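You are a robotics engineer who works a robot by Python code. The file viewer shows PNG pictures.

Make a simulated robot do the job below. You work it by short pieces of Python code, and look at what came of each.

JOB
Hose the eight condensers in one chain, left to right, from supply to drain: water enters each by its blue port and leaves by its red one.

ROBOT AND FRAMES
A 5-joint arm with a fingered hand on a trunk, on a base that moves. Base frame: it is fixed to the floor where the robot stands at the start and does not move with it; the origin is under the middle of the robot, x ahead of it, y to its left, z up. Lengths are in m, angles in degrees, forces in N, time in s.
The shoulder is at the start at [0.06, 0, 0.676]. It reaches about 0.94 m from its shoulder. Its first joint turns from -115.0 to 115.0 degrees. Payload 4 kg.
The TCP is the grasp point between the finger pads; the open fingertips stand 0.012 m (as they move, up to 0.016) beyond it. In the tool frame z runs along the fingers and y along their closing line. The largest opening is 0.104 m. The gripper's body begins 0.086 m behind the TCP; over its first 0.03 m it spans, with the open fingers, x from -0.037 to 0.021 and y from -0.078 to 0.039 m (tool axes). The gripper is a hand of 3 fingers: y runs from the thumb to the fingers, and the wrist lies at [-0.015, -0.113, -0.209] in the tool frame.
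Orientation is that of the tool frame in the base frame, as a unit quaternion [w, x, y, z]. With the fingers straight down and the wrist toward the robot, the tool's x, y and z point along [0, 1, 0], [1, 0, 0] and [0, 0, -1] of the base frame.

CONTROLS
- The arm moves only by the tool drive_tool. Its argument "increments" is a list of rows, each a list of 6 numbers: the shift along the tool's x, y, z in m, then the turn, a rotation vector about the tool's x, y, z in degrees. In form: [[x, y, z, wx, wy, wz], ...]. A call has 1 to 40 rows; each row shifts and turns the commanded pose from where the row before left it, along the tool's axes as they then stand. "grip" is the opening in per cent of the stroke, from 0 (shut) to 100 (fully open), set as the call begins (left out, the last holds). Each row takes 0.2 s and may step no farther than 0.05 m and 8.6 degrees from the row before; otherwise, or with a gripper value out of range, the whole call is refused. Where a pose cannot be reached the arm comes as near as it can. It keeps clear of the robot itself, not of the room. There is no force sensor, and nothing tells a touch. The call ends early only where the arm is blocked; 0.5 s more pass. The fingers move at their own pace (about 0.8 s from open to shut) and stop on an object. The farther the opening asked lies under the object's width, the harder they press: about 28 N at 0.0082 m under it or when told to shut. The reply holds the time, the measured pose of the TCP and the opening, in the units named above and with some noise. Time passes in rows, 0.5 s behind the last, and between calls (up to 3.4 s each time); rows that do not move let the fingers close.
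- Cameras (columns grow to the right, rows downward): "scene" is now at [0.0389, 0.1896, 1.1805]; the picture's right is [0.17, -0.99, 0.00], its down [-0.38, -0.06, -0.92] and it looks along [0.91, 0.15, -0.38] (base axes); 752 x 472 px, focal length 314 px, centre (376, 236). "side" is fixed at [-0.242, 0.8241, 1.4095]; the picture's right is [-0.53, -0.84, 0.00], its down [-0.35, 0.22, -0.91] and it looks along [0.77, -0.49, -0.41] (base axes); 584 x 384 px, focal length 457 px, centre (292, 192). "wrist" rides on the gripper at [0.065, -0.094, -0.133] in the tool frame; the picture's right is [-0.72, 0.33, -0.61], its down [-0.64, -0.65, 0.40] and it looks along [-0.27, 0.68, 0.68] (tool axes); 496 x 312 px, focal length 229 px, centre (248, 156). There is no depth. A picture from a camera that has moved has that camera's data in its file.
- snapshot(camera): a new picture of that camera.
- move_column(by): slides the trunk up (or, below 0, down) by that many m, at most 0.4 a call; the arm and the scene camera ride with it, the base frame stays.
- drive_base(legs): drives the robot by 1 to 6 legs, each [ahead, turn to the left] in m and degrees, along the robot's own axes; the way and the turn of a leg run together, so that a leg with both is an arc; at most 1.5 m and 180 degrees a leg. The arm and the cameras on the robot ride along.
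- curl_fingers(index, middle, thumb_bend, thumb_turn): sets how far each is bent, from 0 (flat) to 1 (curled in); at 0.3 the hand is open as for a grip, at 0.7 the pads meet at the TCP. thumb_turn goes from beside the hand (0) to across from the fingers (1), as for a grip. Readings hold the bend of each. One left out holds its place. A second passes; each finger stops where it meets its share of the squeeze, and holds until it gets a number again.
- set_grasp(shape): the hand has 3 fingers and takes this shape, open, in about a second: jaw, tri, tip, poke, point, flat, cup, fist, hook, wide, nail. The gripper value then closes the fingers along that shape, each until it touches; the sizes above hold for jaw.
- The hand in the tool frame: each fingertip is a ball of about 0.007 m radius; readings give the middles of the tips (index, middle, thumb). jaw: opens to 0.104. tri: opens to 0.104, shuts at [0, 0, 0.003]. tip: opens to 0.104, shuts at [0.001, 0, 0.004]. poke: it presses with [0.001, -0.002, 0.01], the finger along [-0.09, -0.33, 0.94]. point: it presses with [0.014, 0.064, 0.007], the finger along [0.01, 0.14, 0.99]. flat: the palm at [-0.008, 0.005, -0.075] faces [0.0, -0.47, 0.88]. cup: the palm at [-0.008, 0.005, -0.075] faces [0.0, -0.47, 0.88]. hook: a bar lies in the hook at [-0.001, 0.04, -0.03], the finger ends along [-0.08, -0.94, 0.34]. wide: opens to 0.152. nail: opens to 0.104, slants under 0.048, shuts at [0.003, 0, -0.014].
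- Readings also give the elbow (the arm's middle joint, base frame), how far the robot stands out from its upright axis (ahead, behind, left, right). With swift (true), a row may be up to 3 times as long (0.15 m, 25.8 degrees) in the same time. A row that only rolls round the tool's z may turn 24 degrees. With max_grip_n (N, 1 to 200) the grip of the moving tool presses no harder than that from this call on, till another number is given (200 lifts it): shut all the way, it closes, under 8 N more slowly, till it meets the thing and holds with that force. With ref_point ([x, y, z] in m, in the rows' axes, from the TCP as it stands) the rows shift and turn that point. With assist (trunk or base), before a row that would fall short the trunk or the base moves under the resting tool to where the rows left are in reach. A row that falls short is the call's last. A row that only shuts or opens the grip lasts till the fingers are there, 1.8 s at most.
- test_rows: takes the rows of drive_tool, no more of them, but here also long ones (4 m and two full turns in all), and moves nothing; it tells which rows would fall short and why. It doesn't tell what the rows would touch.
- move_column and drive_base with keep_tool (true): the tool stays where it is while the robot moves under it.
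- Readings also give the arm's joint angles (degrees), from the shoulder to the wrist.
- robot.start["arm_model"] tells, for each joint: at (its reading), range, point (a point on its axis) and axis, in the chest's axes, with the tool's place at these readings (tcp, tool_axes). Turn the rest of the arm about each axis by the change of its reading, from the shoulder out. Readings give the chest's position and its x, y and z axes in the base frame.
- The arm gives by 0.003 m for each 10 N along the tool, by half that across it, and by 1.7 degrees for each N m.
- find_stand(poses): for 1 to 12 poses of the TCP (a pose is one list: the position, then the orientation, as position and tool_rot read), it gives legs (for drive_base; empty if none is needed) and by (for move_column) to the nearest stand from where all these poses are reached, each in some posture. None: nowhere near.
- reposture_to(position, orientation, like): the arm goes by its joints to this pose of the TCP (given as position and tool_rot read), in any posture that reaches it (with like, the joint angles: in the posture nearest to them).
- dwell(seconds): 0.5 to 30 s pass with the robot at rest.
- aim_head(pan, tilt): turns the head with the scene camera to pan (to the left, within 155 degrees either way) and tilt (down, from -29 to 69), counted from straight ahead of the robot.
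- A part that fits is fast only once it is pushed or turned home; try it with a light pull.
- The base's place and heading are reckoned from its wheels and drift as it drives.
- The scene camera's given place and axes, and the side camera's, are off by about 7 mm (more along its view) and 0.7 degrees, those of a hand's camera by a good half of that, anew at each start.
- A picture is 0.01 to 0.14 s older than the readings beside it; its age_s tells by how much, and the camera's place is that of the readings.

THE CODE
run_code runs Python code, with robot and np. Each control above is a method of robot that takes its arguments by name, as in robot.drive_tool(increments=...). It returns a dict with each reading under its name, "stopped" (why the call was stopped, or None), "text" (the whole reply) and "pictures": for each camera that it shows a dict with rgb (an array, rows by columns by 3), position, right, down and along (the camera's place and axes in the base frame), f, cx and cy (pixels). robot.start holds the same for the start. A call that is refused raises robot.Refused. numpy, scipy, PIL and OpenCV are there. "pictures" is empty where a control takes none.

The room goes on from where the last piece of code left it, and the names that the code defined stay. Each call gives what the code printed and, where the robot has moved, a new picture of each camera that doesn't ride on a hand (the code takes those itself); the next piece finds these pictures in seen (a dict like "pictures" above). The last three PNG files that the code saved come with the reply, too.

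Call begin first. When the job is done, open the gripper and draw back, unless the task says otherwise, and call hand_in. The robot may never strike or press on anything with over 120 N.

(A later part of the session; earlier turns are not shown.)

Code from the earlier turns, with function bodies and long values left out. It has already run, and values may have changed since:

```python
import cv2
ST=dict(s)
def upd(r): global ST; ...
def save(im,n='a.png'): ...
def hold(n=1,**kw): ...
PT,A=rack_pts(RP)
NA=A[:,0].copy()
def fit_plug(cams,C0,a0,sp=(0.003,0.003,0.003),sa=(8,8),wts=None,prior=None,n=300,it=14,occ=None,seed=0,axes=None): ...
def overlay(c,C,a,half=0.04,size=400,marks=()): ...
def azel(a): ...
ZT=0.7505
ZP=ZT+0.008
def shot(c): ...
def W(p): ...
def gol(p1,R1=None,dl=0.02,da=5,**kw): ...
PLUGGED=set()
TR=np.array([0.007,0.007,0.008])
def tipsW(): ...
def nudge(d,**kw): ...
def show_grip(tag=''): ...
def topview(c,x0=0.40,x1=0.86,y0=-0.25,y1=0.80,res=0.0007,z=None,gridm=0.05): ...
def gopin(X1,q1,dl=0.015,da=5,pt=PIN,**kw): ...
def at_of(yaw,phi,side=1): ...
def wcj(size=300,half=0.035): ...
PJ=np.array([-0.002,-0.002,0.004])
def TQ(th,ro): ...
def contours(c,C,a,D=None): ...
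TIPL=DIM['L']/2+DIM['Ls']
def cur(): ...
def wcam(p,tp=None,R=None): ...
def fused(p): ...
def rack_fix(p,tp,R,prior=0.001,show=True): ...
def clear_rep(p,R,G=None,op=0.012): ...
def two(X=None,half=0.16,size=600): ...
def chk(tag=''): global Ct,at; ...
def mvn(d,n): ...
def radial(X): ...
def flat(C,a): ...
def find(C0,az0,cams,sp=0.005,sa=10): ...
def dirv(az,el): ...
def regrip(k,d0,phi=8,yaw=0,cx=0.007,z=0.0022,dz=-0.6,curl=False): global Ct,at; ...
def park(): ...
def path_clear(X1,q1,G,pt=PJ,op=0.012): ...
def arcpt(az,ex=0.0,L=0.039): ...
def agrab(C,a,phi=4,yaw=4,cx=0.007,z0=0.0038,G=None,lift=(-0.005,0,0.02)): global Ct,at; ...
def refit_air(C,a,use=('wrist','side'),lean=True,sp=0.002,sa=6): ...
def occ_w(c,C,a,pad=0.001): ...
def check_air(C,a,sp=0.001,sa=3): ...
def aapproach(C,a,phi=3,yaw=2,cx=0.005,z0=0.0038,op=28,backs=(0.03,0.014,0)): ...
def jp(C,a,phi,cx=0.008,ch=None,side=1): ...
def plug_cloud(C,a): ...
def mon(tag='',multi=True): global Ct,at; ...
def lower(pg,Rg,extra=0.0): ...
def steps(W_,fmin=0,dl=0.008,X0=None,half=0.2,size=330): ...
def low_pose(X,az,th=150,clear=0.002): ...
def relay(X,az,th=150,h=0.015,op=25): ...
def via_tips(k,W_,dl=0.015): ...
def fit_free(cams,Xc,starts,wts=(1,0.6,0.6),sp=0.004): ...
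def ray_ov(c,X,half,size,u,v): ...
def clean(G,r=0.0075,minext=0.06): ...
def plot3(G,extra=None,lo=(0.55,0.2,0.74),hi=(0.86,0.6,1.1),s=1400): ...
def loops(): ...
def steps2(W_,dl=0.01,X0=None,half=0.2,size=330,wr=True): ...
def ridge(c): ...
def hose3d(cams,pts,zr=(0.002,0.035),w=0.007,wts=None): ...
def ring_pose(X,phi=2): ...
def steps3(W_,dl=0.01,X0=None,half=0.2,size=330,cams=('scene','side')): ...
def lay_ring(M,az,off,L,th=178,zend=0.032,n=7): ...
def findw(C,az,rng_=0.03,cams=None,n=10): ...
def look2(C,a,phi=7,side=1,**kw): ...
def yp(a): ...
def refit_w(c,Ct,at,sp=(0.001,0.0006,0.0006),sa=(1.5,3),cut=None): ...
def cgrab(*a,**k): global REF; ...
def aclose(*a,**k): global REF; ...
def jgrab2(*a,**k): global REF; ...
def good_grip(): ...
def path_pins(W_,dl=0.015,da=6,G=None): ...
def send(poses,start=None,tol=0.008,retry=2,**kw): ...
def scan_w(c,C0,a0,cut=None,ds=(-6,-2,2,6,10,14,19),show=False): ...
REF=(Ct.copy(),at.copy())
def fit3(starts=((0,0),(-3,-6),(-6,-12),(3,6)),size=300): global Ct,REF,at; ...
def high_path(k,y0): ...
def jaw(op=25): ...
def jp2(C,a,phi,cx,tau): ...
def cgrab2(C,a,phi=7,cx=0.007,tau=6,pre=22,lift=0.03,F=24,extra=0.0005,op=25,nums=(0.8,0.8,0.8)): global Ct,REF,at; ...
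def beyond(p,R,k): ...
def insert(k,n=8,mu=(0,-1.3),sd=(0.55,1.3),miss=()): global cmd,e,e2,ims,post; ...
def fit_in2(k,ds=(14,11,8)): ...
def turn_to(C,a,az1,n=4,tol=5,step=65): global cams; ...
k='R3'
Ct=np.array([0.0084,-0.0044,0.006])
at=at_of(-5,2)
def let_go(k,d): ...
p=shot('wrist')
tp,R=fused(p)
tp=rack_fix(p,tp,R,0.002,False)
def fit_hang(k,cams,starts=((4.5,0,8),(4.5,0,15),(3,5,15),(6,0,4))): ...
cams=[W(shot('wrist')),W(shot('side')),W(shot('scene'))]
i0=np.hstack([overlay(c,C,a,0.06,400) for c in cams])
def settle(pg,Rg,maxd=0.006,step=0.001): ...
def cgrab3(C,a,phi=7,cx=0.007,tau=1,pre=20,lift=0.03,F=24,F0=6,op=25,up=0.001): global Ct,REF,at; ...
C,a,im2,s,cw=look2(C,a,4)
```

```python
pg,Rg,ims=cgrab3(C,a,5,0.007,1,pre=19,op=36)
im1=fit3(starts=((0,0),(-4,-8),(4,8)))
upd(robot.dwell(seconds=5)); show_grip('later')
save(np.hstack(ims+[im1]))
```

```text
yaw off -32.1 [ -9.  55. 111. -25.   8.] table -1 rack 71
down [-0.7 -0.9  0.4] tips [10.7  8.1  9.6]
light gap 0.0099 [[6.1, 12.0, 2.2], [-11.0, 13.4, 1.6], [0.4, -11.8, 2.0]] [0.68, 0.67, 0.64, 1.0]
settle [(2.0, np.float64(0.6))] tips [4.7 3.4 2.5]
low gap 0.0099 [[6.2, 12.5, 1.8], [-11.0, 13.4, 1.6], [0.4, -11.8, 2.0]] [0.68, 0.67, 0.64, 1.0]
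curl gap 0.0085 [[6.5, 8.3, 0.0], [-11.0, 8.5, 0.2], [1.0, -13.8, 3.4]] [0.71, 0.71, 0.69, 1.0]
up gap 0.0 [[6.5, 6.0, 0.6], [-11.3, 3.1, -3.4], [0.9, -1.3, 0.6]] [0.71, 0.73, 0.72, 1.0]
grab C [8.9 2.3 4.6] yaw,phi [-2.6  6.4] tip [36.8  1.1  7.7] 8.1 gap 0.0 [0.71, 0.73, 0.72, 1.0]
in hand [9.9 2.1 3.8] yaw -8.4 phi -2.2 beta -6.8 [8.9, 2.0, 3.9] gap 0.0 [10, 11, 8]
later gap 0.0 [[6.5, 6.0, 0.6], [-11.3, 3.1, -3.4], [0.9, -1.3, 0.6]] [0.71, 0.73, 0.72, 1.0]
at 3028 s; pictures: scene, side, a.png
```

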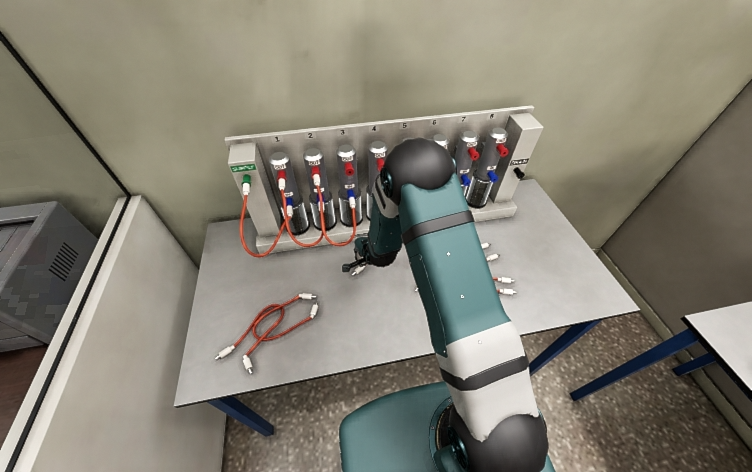

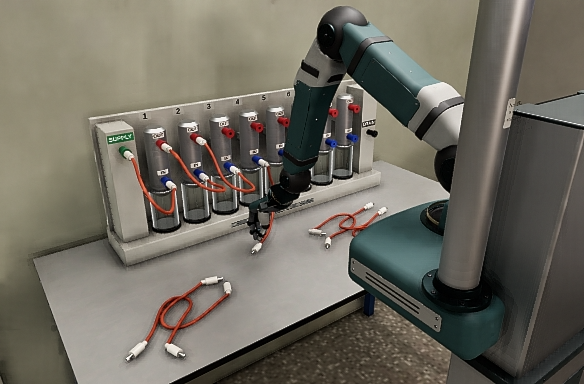

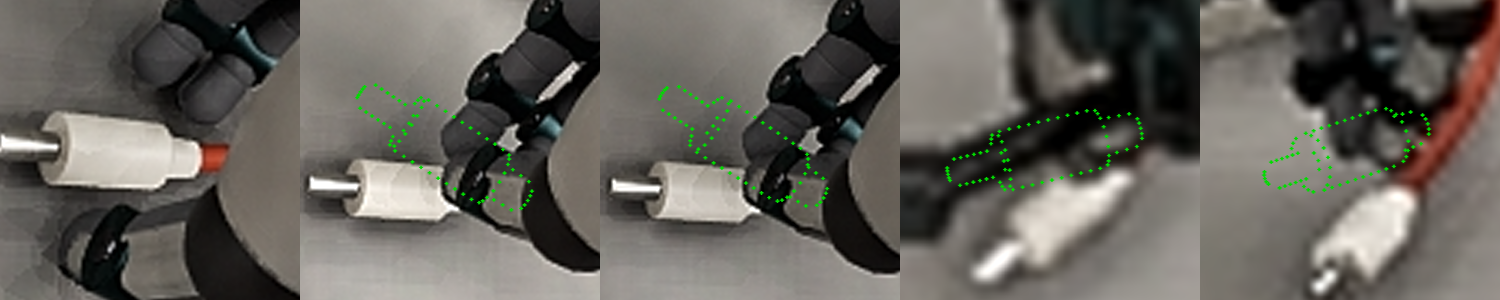

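```python
def tiph(): return (tipsW()[:,2]-TR-ZT)*1000
def sink(tgt=0.0,n=4):
    last=9
    for i in range(n):
        low=tiph().min()
        if low<tgt+0.3 or (i>1 and last-low<0.15): break
        last=low; nudge([0,0,-min(low-tgt+0.1,2.5)/1000])
    print('sunk',tiph().round(1),i)
def cgrab3(C,a,phi=7,cx=0.007,tau=1,pre=22,lift=0.03,F=24,op=25,up=0.001,pc=(0.655,0.645,0.615),tgt=0.0):
    global Ct,at,REF
    REF=None
    d,pg,Rg,qg=jp2(C,a,phi,cx,tau); print('yaw off %.1f'%d,qg.round(0),clear_rep(pg,Rg))
    hold(1,grip=op,max_grip_n=F); gol(pg+[0,0,0.025],Rg); lower(pg+[0,0,up],Rg,0.0); ims=[wcj()]
    if pre<op-4: hold(1,grip=pre)
    upd(robot.curl_fingers(index=pc[0],middle=pc[1],thumb_bend=pc[2])); show_grip('pre'); print(tiph().round(1))
    sink(tgt); ims.append(wcj())
    upd(robot.curl_fingers(index=0.8,middle=0.8,thumb_bend=0.8)); show_grip('curl')
    if lift and ST['finger_gap']>0.003: gol(pg+[0,0,lift],Rg,dl=0.008); hold(1); show_grip('up')
    T=np.array(ST['fingertips']); Ct=np.array([cx+0.001,(T[0,1]+T[2,1])/2,0.003]); at=at_of(-2,phi,1)
    ims.append(chk('grab'))
    return pg,Rg,ims
jaw(30)
C,a,im2,s,cw=look2(C,a,4)
pg,Rg,ims=cgrab3(C,a,5,0.007,1,op=36)
if ST['finger_gap']>0.003:
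    ims.append(fit3(starts=((0,0),(-4,-8),(4,8))))
    upd(robot.dwell(seconds=5)); show_grip('later')
save(np.hstack(ims))
```

```text
look [0.7233 0.335  0.7585] az 125.7 [68.6] yaw off -29.6
yaw off -30.9 [ -9.  56. 110. -24.   8.] table -1 rack 65
down [-0.5  0.  -0.5] tips [9.2 8.4 9. ]
pre gap 0.0192 [[6.3, 13.6, 3.8], [-11.2, 14.8, 4.1], [-0.1, -19.3, 2.4]] [0.65, 0.64, 0.62, 1.0]
[2.4 0.6 1.5]
sunk [ 1.8 -0.3  0.9] 2
curl gap 0.0096 [[5.4, 7.1, 1.8], [-11.5, 6.3, 0.6], [1.1, -16.4, 4.3]] [0.71, 0.71, 0.68, 1.0]
up gap 0.0097 [[5.4, 7.1, 1.8], [-10.9, 5.5, 0.2], [0.8, -17.8, 3.7]] [0.71, 0.71, 0.68, 1.0]
grab C [ 7.5 -6.4  3.9] yaw,phi [-2.4  7.5] tip [35.3 -7.5  7.6] 44.3 gap 0.0097 [0.71, 0.71, 0.68, 1.0]
in hand [ 7.3 -6.1  4.3] yaw -5.0 phi 6.9 beta 2.5 [41.4, 39.5, 27.3] gap 0.0097 [67, 64, 59]
later gap 0.0097 [[5.4, 7.1, 1.8], [-10.9, 5.5, 0.2], [0.8, -17.8, 3.7]] [0.71, 0.71, 0.68, 1.0]
at 3048 s; pictures: scene, side, a.png
```

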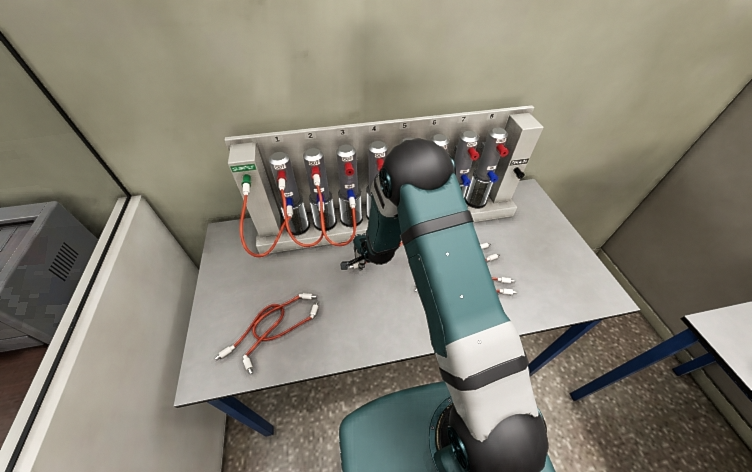

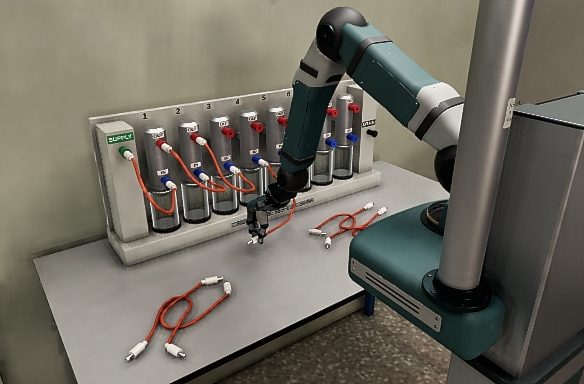

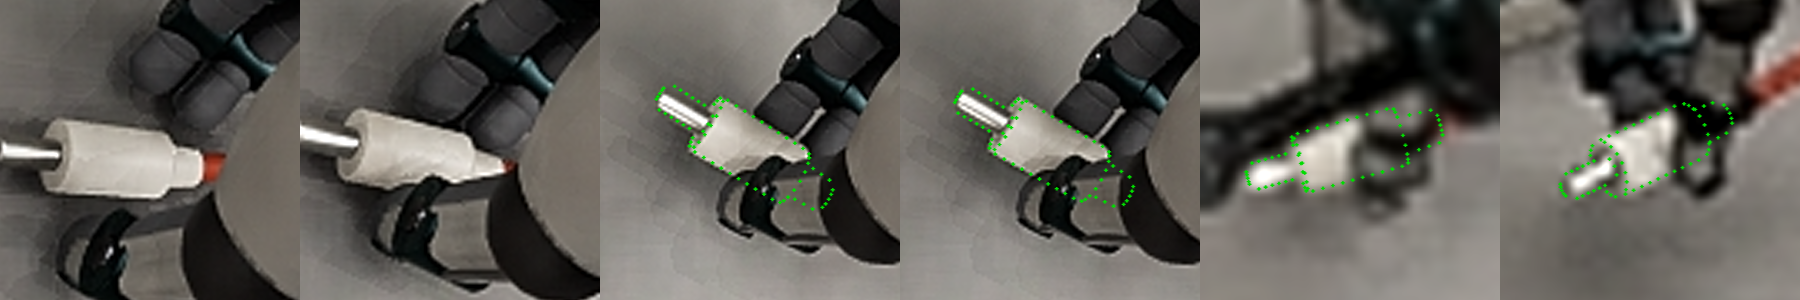

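```python
W_=[((0.68,0.285,0.80),142,10),((0.635,0.26,0.86),150,25),((0.62,0.26,0.94),155,45),((0.63,0.27,1.02),155,60),((0.67,0.29,1.06),155,65)]
send(path_pins(W_,dl=0.012,da=5)); show_grip('top')
im=fit3(starts=((0,0),(-3,-8),(-6,-16)),size=400); save(im)
```

```text
top gap 0.0097 [[5.1, 5.6, 1.6], [-11.0, 6.7, -0.1], [0.7, -17.7, 3.7]] [0.71, 0.71, 0.68, 1.0]
in hand [ 7.5 -6.8  3.3] yaw -6.6 phi 3.2 beta -1.4 [44.4, 46.5, 53.4] gap 0.0097 [86, 86, 84]
at 3055 s; pictures: scene, side, a.png
```

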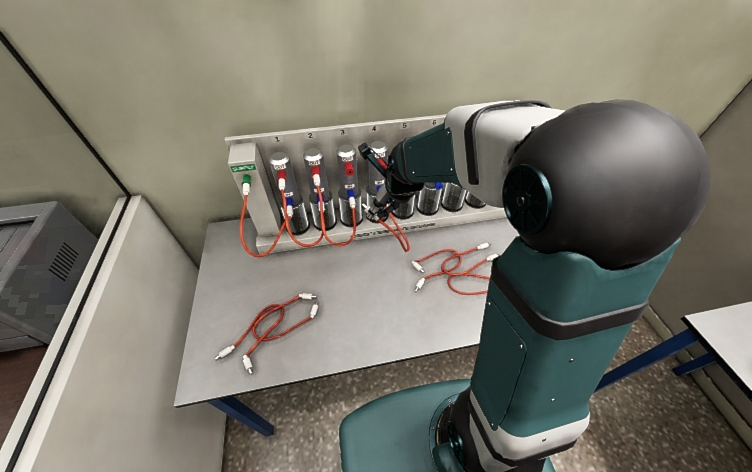

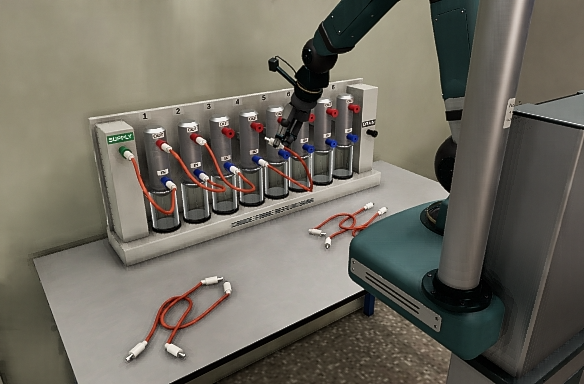

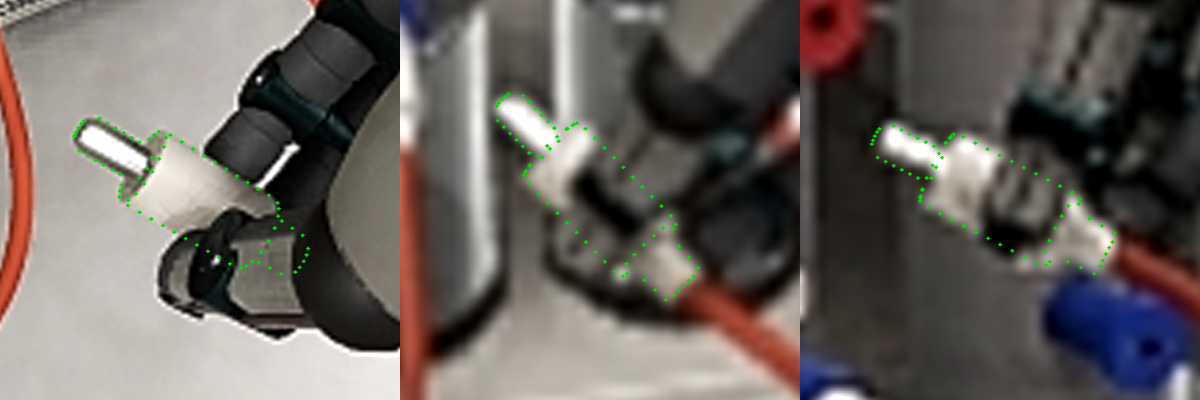

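```python
via_tips(k,[(0.05,-0.005,0.004),(0.014,0,0)]); show_grip('at port')
done,im=insert(k,n=5,mu=(-0.3,-0.6),sd=(0.6,1.1))
save(im)
```

```text
at port gap 0.0097 [[5.1, 5.6, 1.6], [-11.0, 6.7, -0.1], [0.7, -17.7, 3.7]] [0.71, 0.71, 0.68, 1.0]
peck (np.float64(-0.4), np.float64(-0.6)) from [-3.7 -0.2 -0.8] rigid [ 1.9  0.1 -0.9] seen [ 1.9 -0.1 -0.5] [-0.4  0.6] 45.8 0.0097
entered True
start rigid [ 1.9  0.1 -0.9] seen [ 1.9 -0.1 -0.5] [-0.4  0.6] 45.3 0.0097
cmd 4.3 rigid [ 3.6 -0.4 -1. ] seen [ 3.2 -0.2 -0.7] [0.1 0.3] 45.0 0.0097
cmd 6.8 rigid [ 4.8 -0.3 -1.1] seen [ 4.2 -0.1 -0.8] [0.1 0.1] 47.5 0.0097
cmd 9.3 rigid [ 7.5 -0.3 -0.6] seen [ 7.  -0.3 -0.4] [-0.   0.2] 40.9 0.0097
cmd 11.3 rigid [ 8.6 -0.5 -0.7] seen [ 7.7 -0.4  0.1] [-0.1  0.8] 37.6 0.0097
cmd 13.3 rigid [ 9.7 -0.6 -1.1] seen [ 8.4 -0.5 -0.3] [-0.1  0.6] 36.7 0.0098
cmd 15.3 rigid [10.9 -0.9 -1. ] seen [10.2 -0.5 -1.1] [ 0.4 -0.8] 28.4 0.0098
cmd 17.3 rigid [11.9 -0.7 -1.2] seen [11.4 -0.6 -0.9] [ 0.1 -0. ] 25.1 0.0098
cmd 19.3 rigid [15.4 -0.8 -1.4] seen [14.8 -0.6 -1.1] [ 0.1 -0.3] 18.5 0.0098
cmd 21.3 rigid [15.9 -0.8 -1.5] seen [15.1 -0.7 -1. ] [ 0.  -0.1] 18.6 0.0102
relaxed rigid [14.8 -1.  -1.3] seen [14.2 -0.8 -0.7] [-0.2  0.4] 19.9 0.0101
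pull rigid [14.2 -0.7 -1.4] seen [13.8 -0.5 -1. ] [0.  0.2] 21.0 0.01
R3 tip [14.5  0.1 -1.1] ang [ 1.1 -2. ] [26.7]
seat 14.532844985907758
at 3072 s; pictures: scene, side, a.png
```

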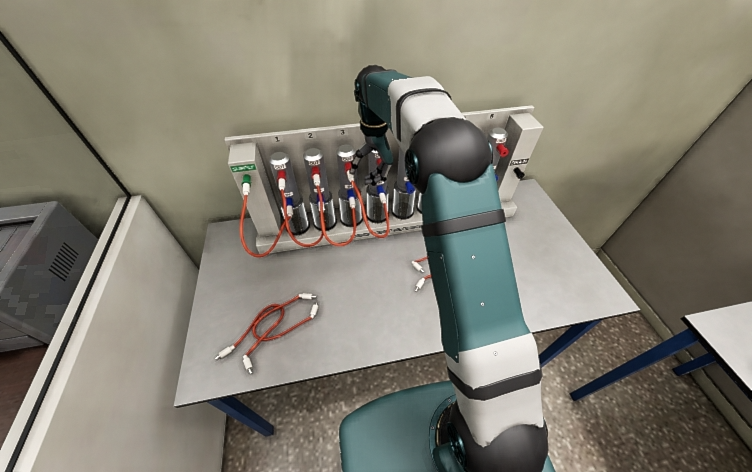

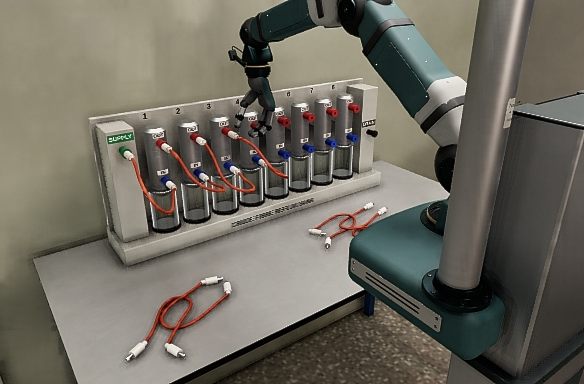

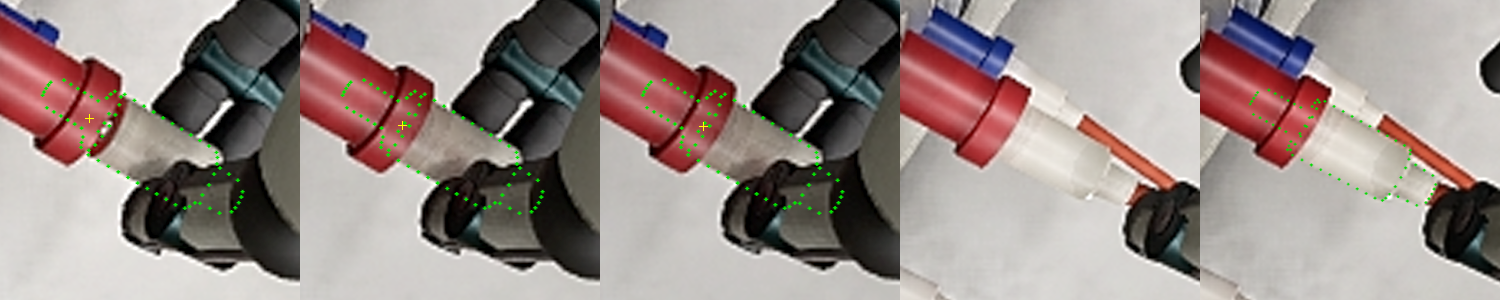

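```python
print(PLUGGED)
mvn([-20,-5,40],4)
gopin([0.68,0.22,1.12],TQ(160,55),pt=PJ,dl=0.03,da=7)
gopin([0.60,0.03,1.02],TQ(150,20),pt=PJ,dl=0.03,da=7)
gopin([0.66,-0.09,0.90],TQ(150,5),pt=PJ,dl=0.03,da=7); hold(1)
cw1=W(shot('wrist'))
gopin([0.66,-0.20,0.90],TQ(150,5),pt=PJ,dl=0.03,da=7); hold(1)
cw2=W(shot('wrist')); sc=W(shot('scene')); sd=W(shot('side'))
save(np.hstack([topview(c,0.50,0.86,-0.2,0.25,0.0006) for c in (cw1,cw2)]),'a.png')
save(np.hstack([topview(c,0.50,0.86,-0.2,0.25,0.0006) for c in (sc,sd)]),'b.png')
```

```text
{'B3', 'B2', 'R1', 'S', 'B1', 'R3', 'B4', 'R2'}
at 3082 s; pictures: scene, side, a.png, b.png
```

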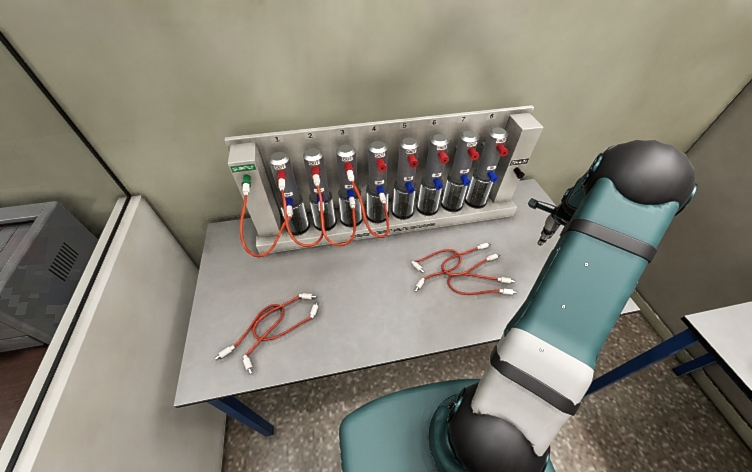

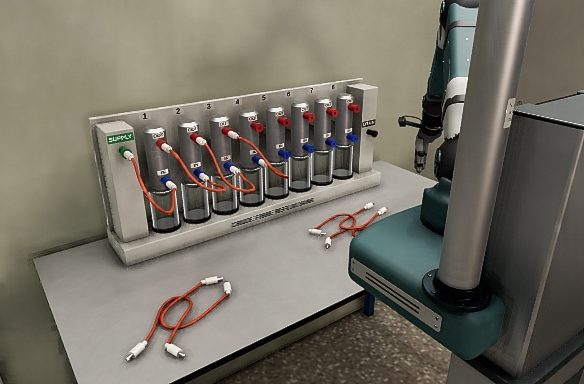

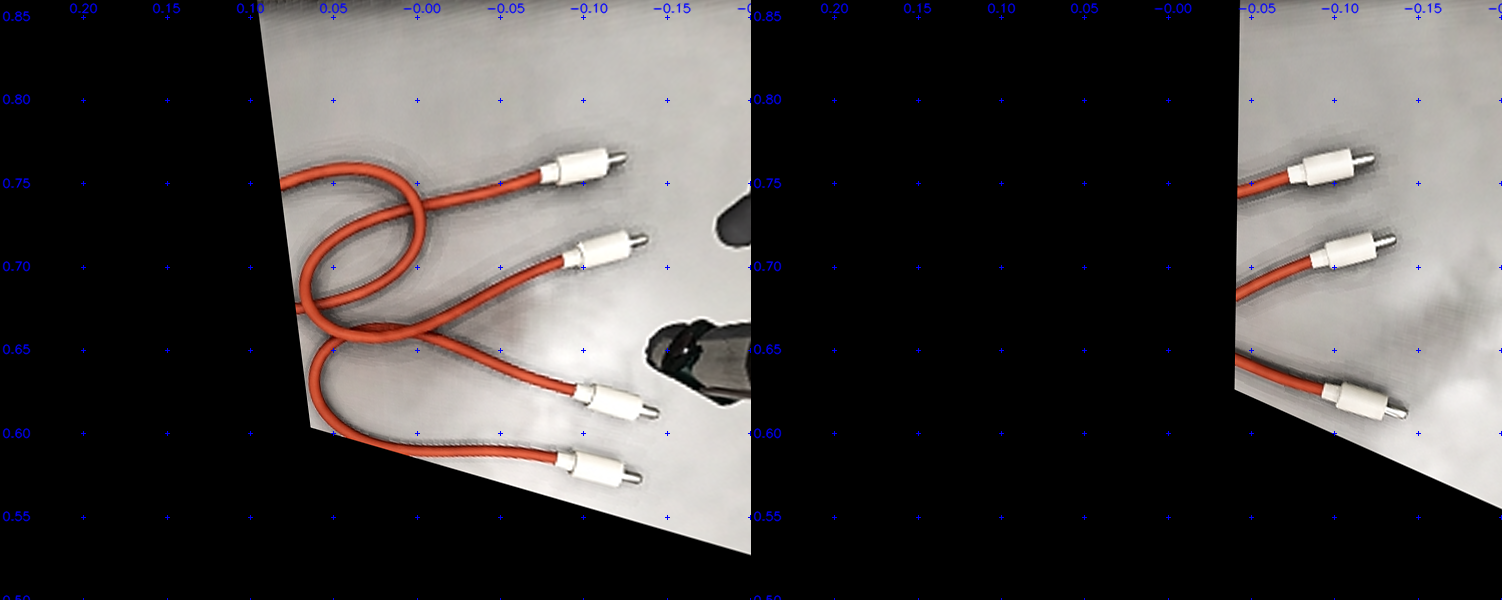

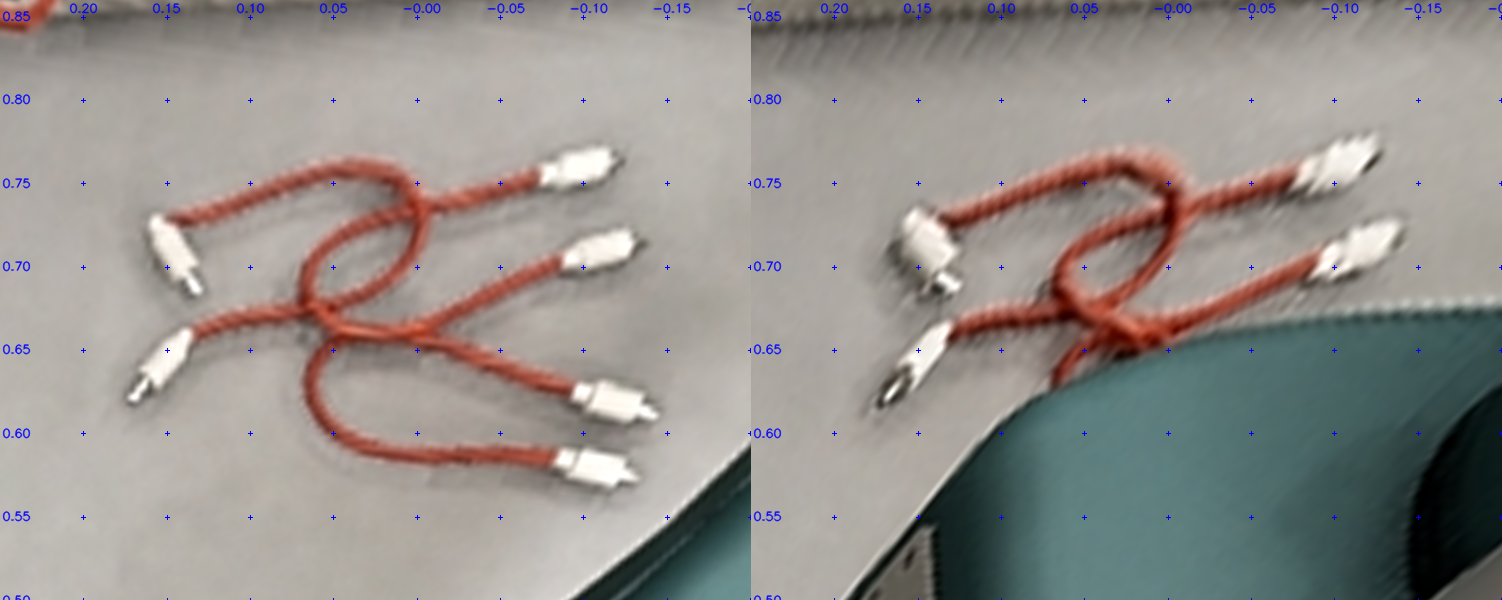

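```python
gopin([0.735,-0.03,0.84],TQ(140,5),pt=PJ,dl=0.03,da=7); hold(1); cw3=W(shot('wrist'))
gopin([0.70,-0.01,0.83],TQ(130,-10),pt=PJ,dl=0.03,da=7); hold(1); cw4=W(shot('wrist'))
pts=[(0.748,0.085),(0.753,0.07),(0.757,0.055),(0.758,0.04),(0.756,0.028),(0.751,0.016),(0.744,0.006),(0.735,0.001)]
H3=hose3d([cw1,cw3,cw4,sc,sd],pts,wts=[1,1,1,0.5,0.5]); print(np.c_[H3[:,:2].round(4),((H3[:,2]-ZT)*1000).round(1),H3[:,3].round(1)])
save(np.hstack([overlay(c,H3[4,:3],None,0.08,450,marks=H3[:,:3]) for c in (cw1,cw3,cw4,sd)]))
print([round(ring_pose(X)[0]) for X in H3[3:6,:2]], np.degrees(np.arctan2(-np.diff(H3[:,1]),-np.diff(H3[:,0]))).round(0))
```

```text
[[ 0.7508  0.0859  2.      2.1   ]
 [ 0.7563  0.071   2.      3.2   ]
 [ 0.7592  0.0554  4.8     3.1   ]
 [ 0.7594  0.0399  7.2     3.    ]
 [ 0.7573  0.0276  9.6     2.9   ]
 [ 0.7526  0.0151 10.8     3.    ]
 [ 0.7447  0.0053 10.8     3.1   ]
 [ 0.7382 -0.0048  4.8     3.9   ]]
[69, 67, 66] [110. 101.  91.  81.  69.  51.  57.]
at 3087 s; pictures: scene, side, a.png
```

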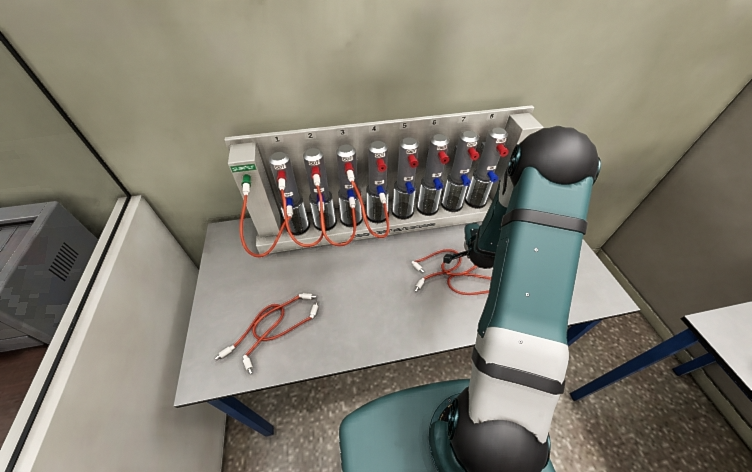

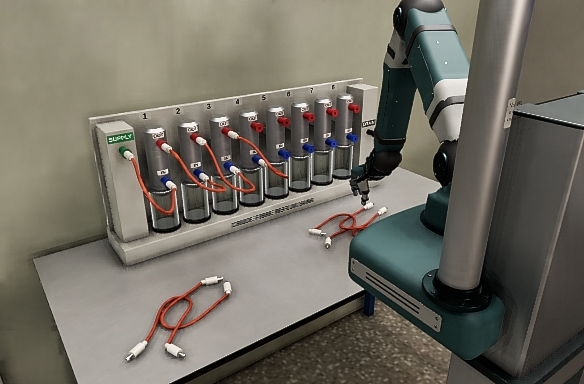

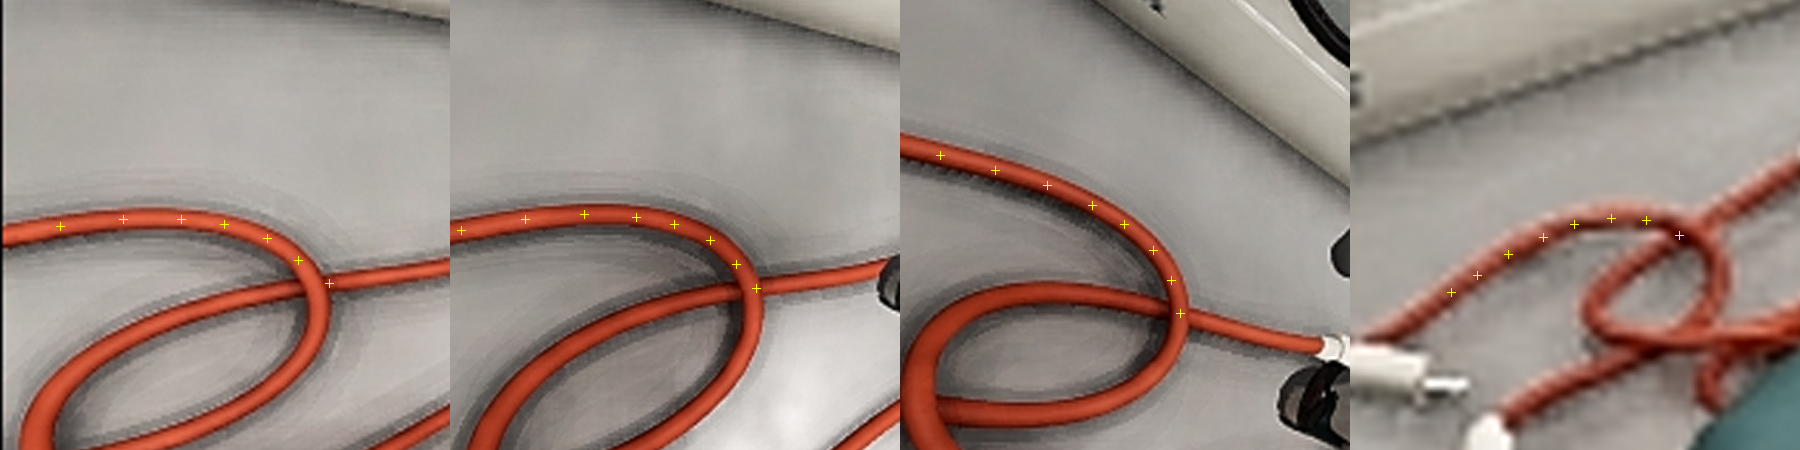

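```python
az,pg,Rg,qg=ring_pose((0.7585,0.027)); print(az,qg.round(0),clear_rep(pg,Rg))
hold(1,grip=16,max_grip_n=20)
gopin(pg+Rg@PJ+[0,0,0.03],qg,pt=PJ,dl=0.015,da=6); i0=wcj(350,0.05)
lower(pg,Rg,0.0003); i1=wcj(350,0.05)
hold(1,grip=0); hold(1); show_grip('ring'); i2=wcj(350,0.05)
gol(pg+[-0.003,0,0.03],Rg,dl=0.01); show_grip('up'); i3=wcj(350,0.05)
save(np.vstack([np.hstack([i0,i1,i2,i3]),two(np.array([0.70,0.04,0.78]),0.18,700)]))
```

```text
67.44304931699132 [ 22.  59. 100. -17.   3.] table -1 rack 56
down [ 0.1  0.1 -0. ] tips [8.3 7.6 8.3]
ring gap 0.0 [[5.8, 4.3, 5.0], [-11.4, 5.9, 5.3], [0.0, -12.1, 5.6]] [0.67, 0.7, 0.7, 1.0]
up gap 0.0 [[5.2, 4.5, 5.0], [-10.9, 5.2, 4.8], [0.2, -10.5, 4.5]] [0.67, 0.7, 0.7, 1.0]
at 3096 s; pictures: scene, side, a.png
```

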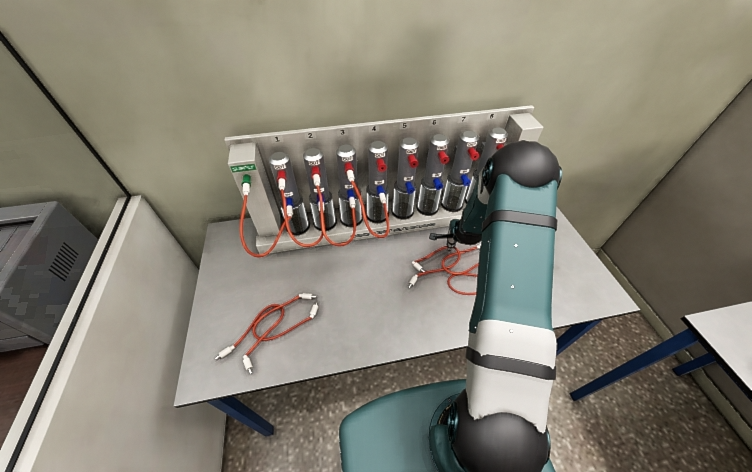

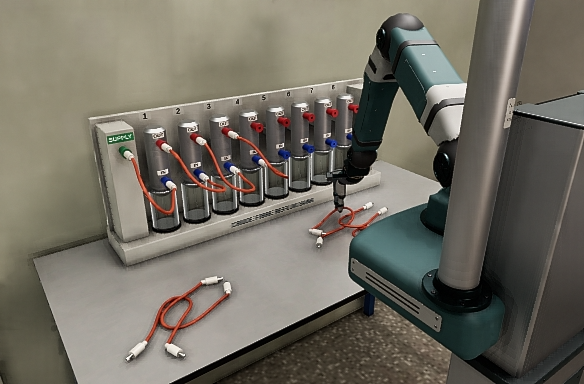

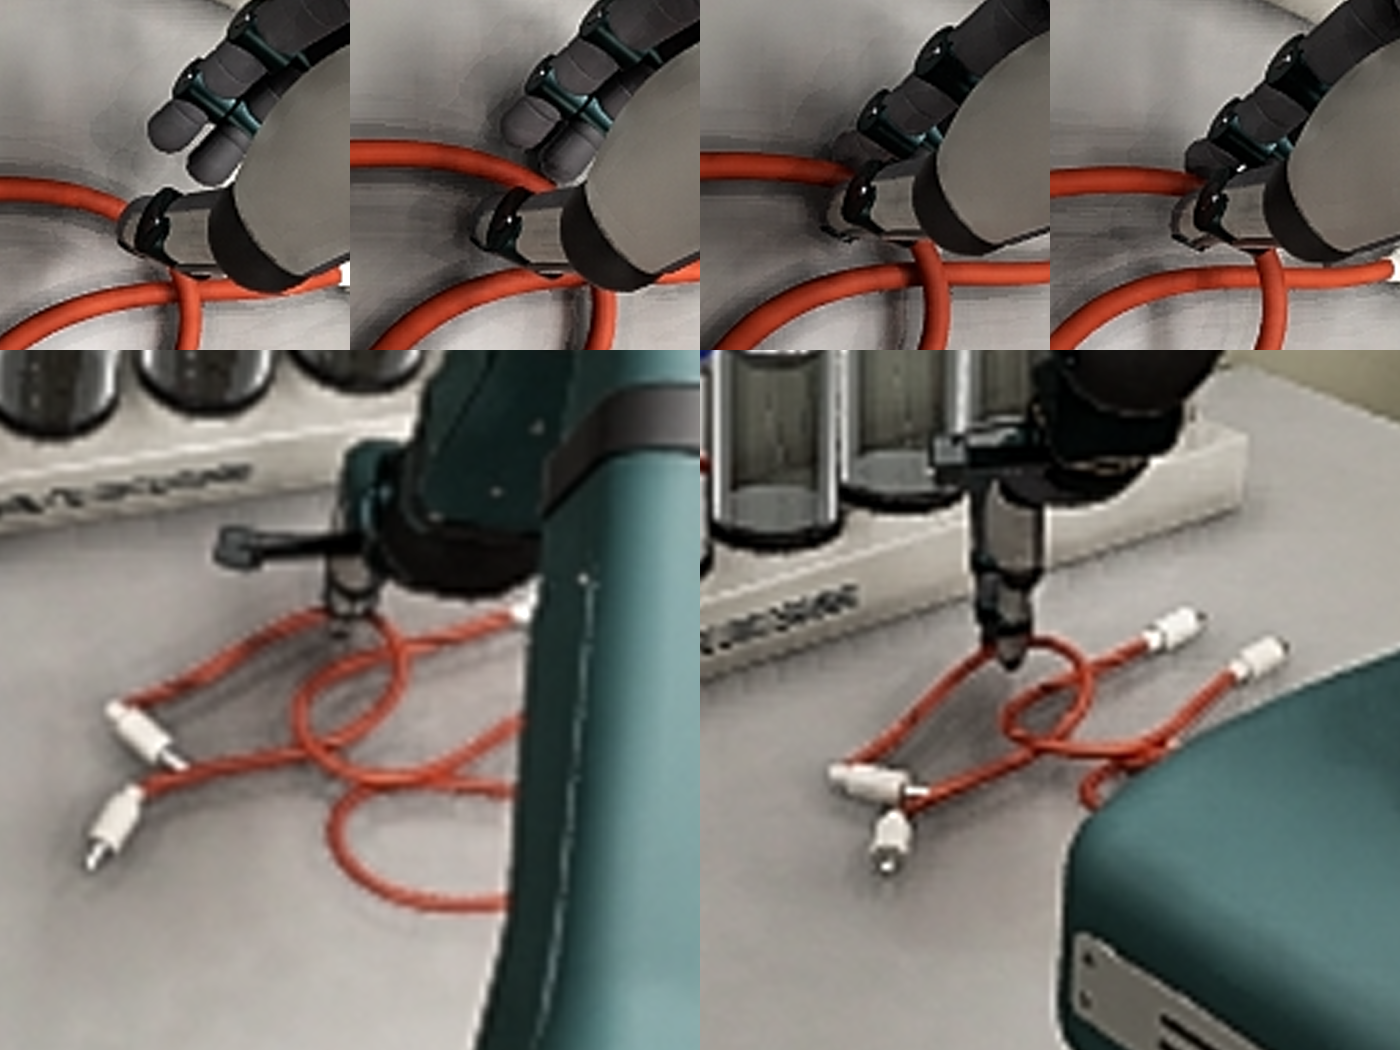

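```python
W_=[((0.745,0.015,0.83),145,5),((0.725,0.0,0.89),152,10),((0.705,0.0,0.95),160,15),((0.69,0.01,1.01),168,20),((0.68,0.02,1.06),172,25)]
path_pins(W_,G=loops())
save(steps3(W_,dl=0.012,X0=(0.70,0.04,0.86),half=0.22,size=360))
```

```text
clear 95
at 3105 s; pictures: scene, side, a.png
```

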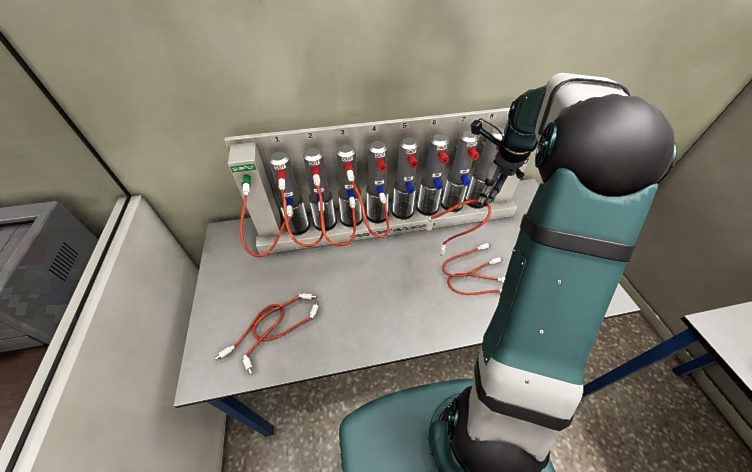

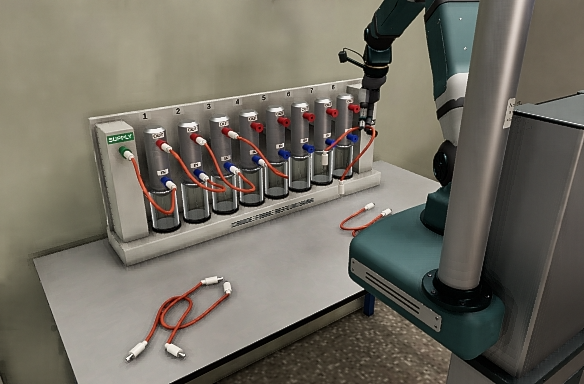

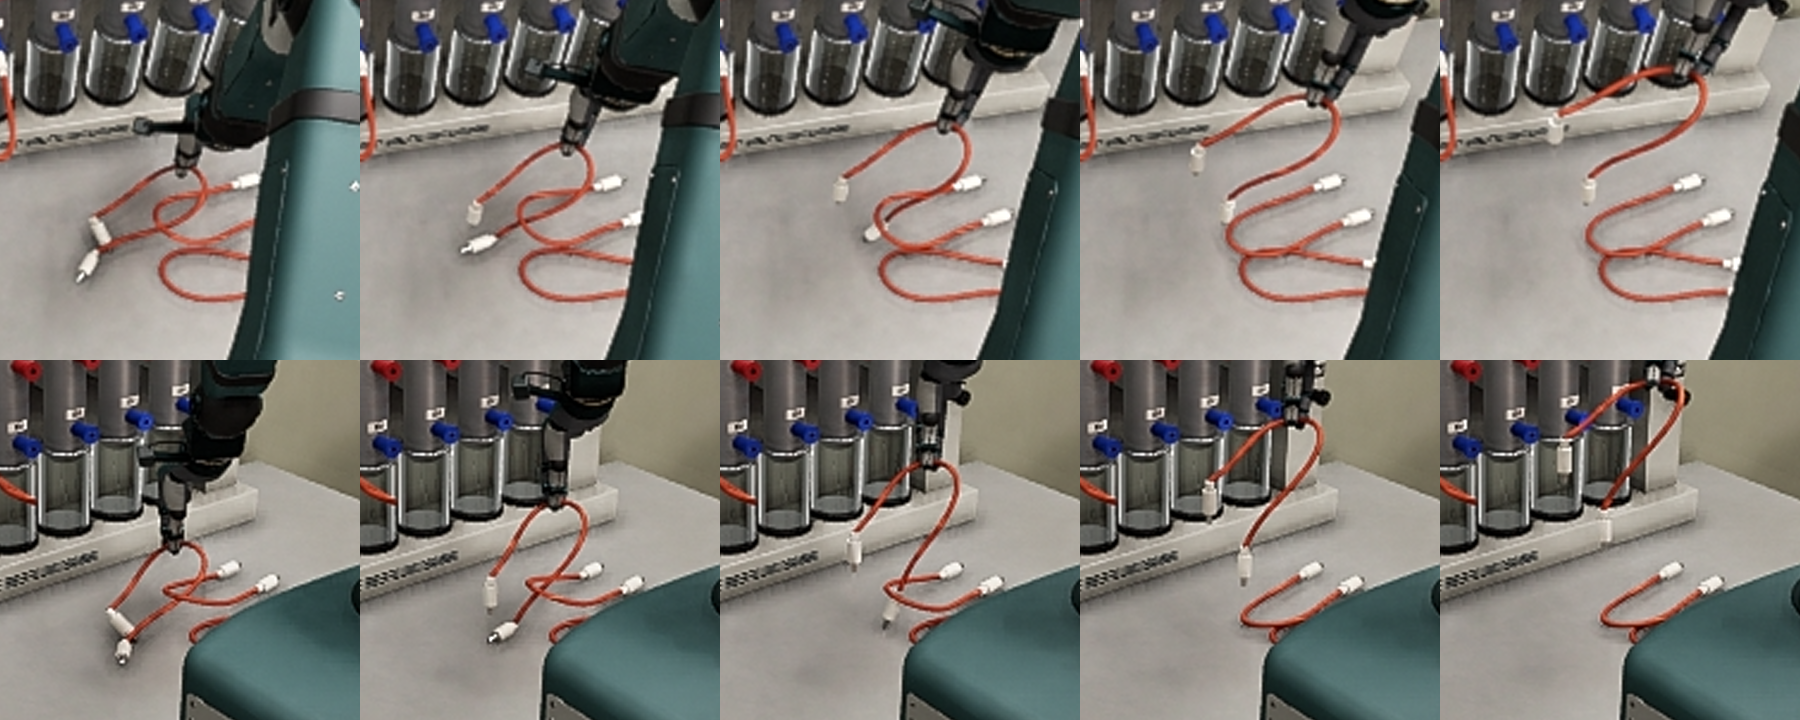

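```python
W_=[((0.60,0.12,1.04),168,20),((0.59,0.22,0.97),160,12),((0.595,0.225,0.89),150,8),((0.61,0.20,0.83),143,5),((0.635,0.165,0.79),140,3),((0.655,0.125,0.768),140,3)]
path_pins(W_,G=loops())
save(steps3(W_,dl=0.012,X0=(0.62,0.22,0.85),half=0.22,size=320))
```

```text
clear 25
at 3119 s; pictures: scene, side, a.png
```

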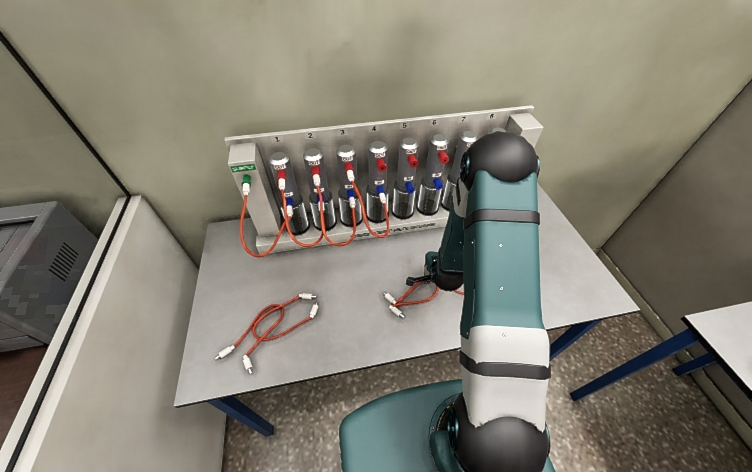

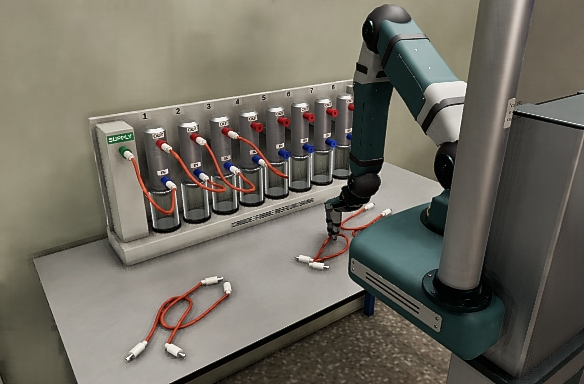

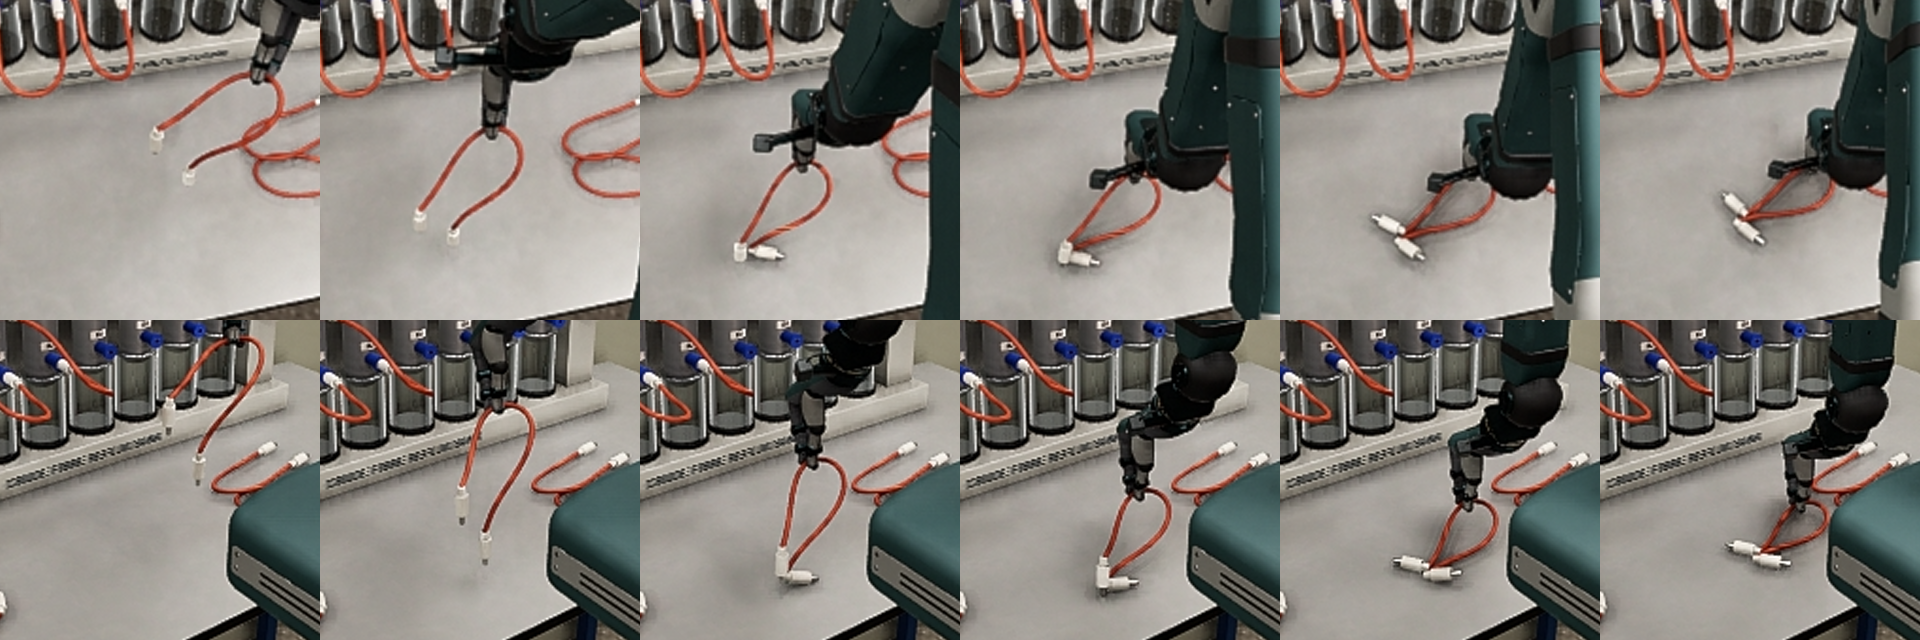

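```python
W_=[((0.68,0.16,0.775),145,20),((0.715,0.17,0.775),150,35),((0.735,0.135,0.772),148,25)]
path_pins(W_,G=loops())
save(steps3(W_,dl=0.01,X0=(0.65,0.2,0.78),half=0.16,size=400))
```

```text
clear -7
at 3124 s; pictures: scene, side, a.png
```

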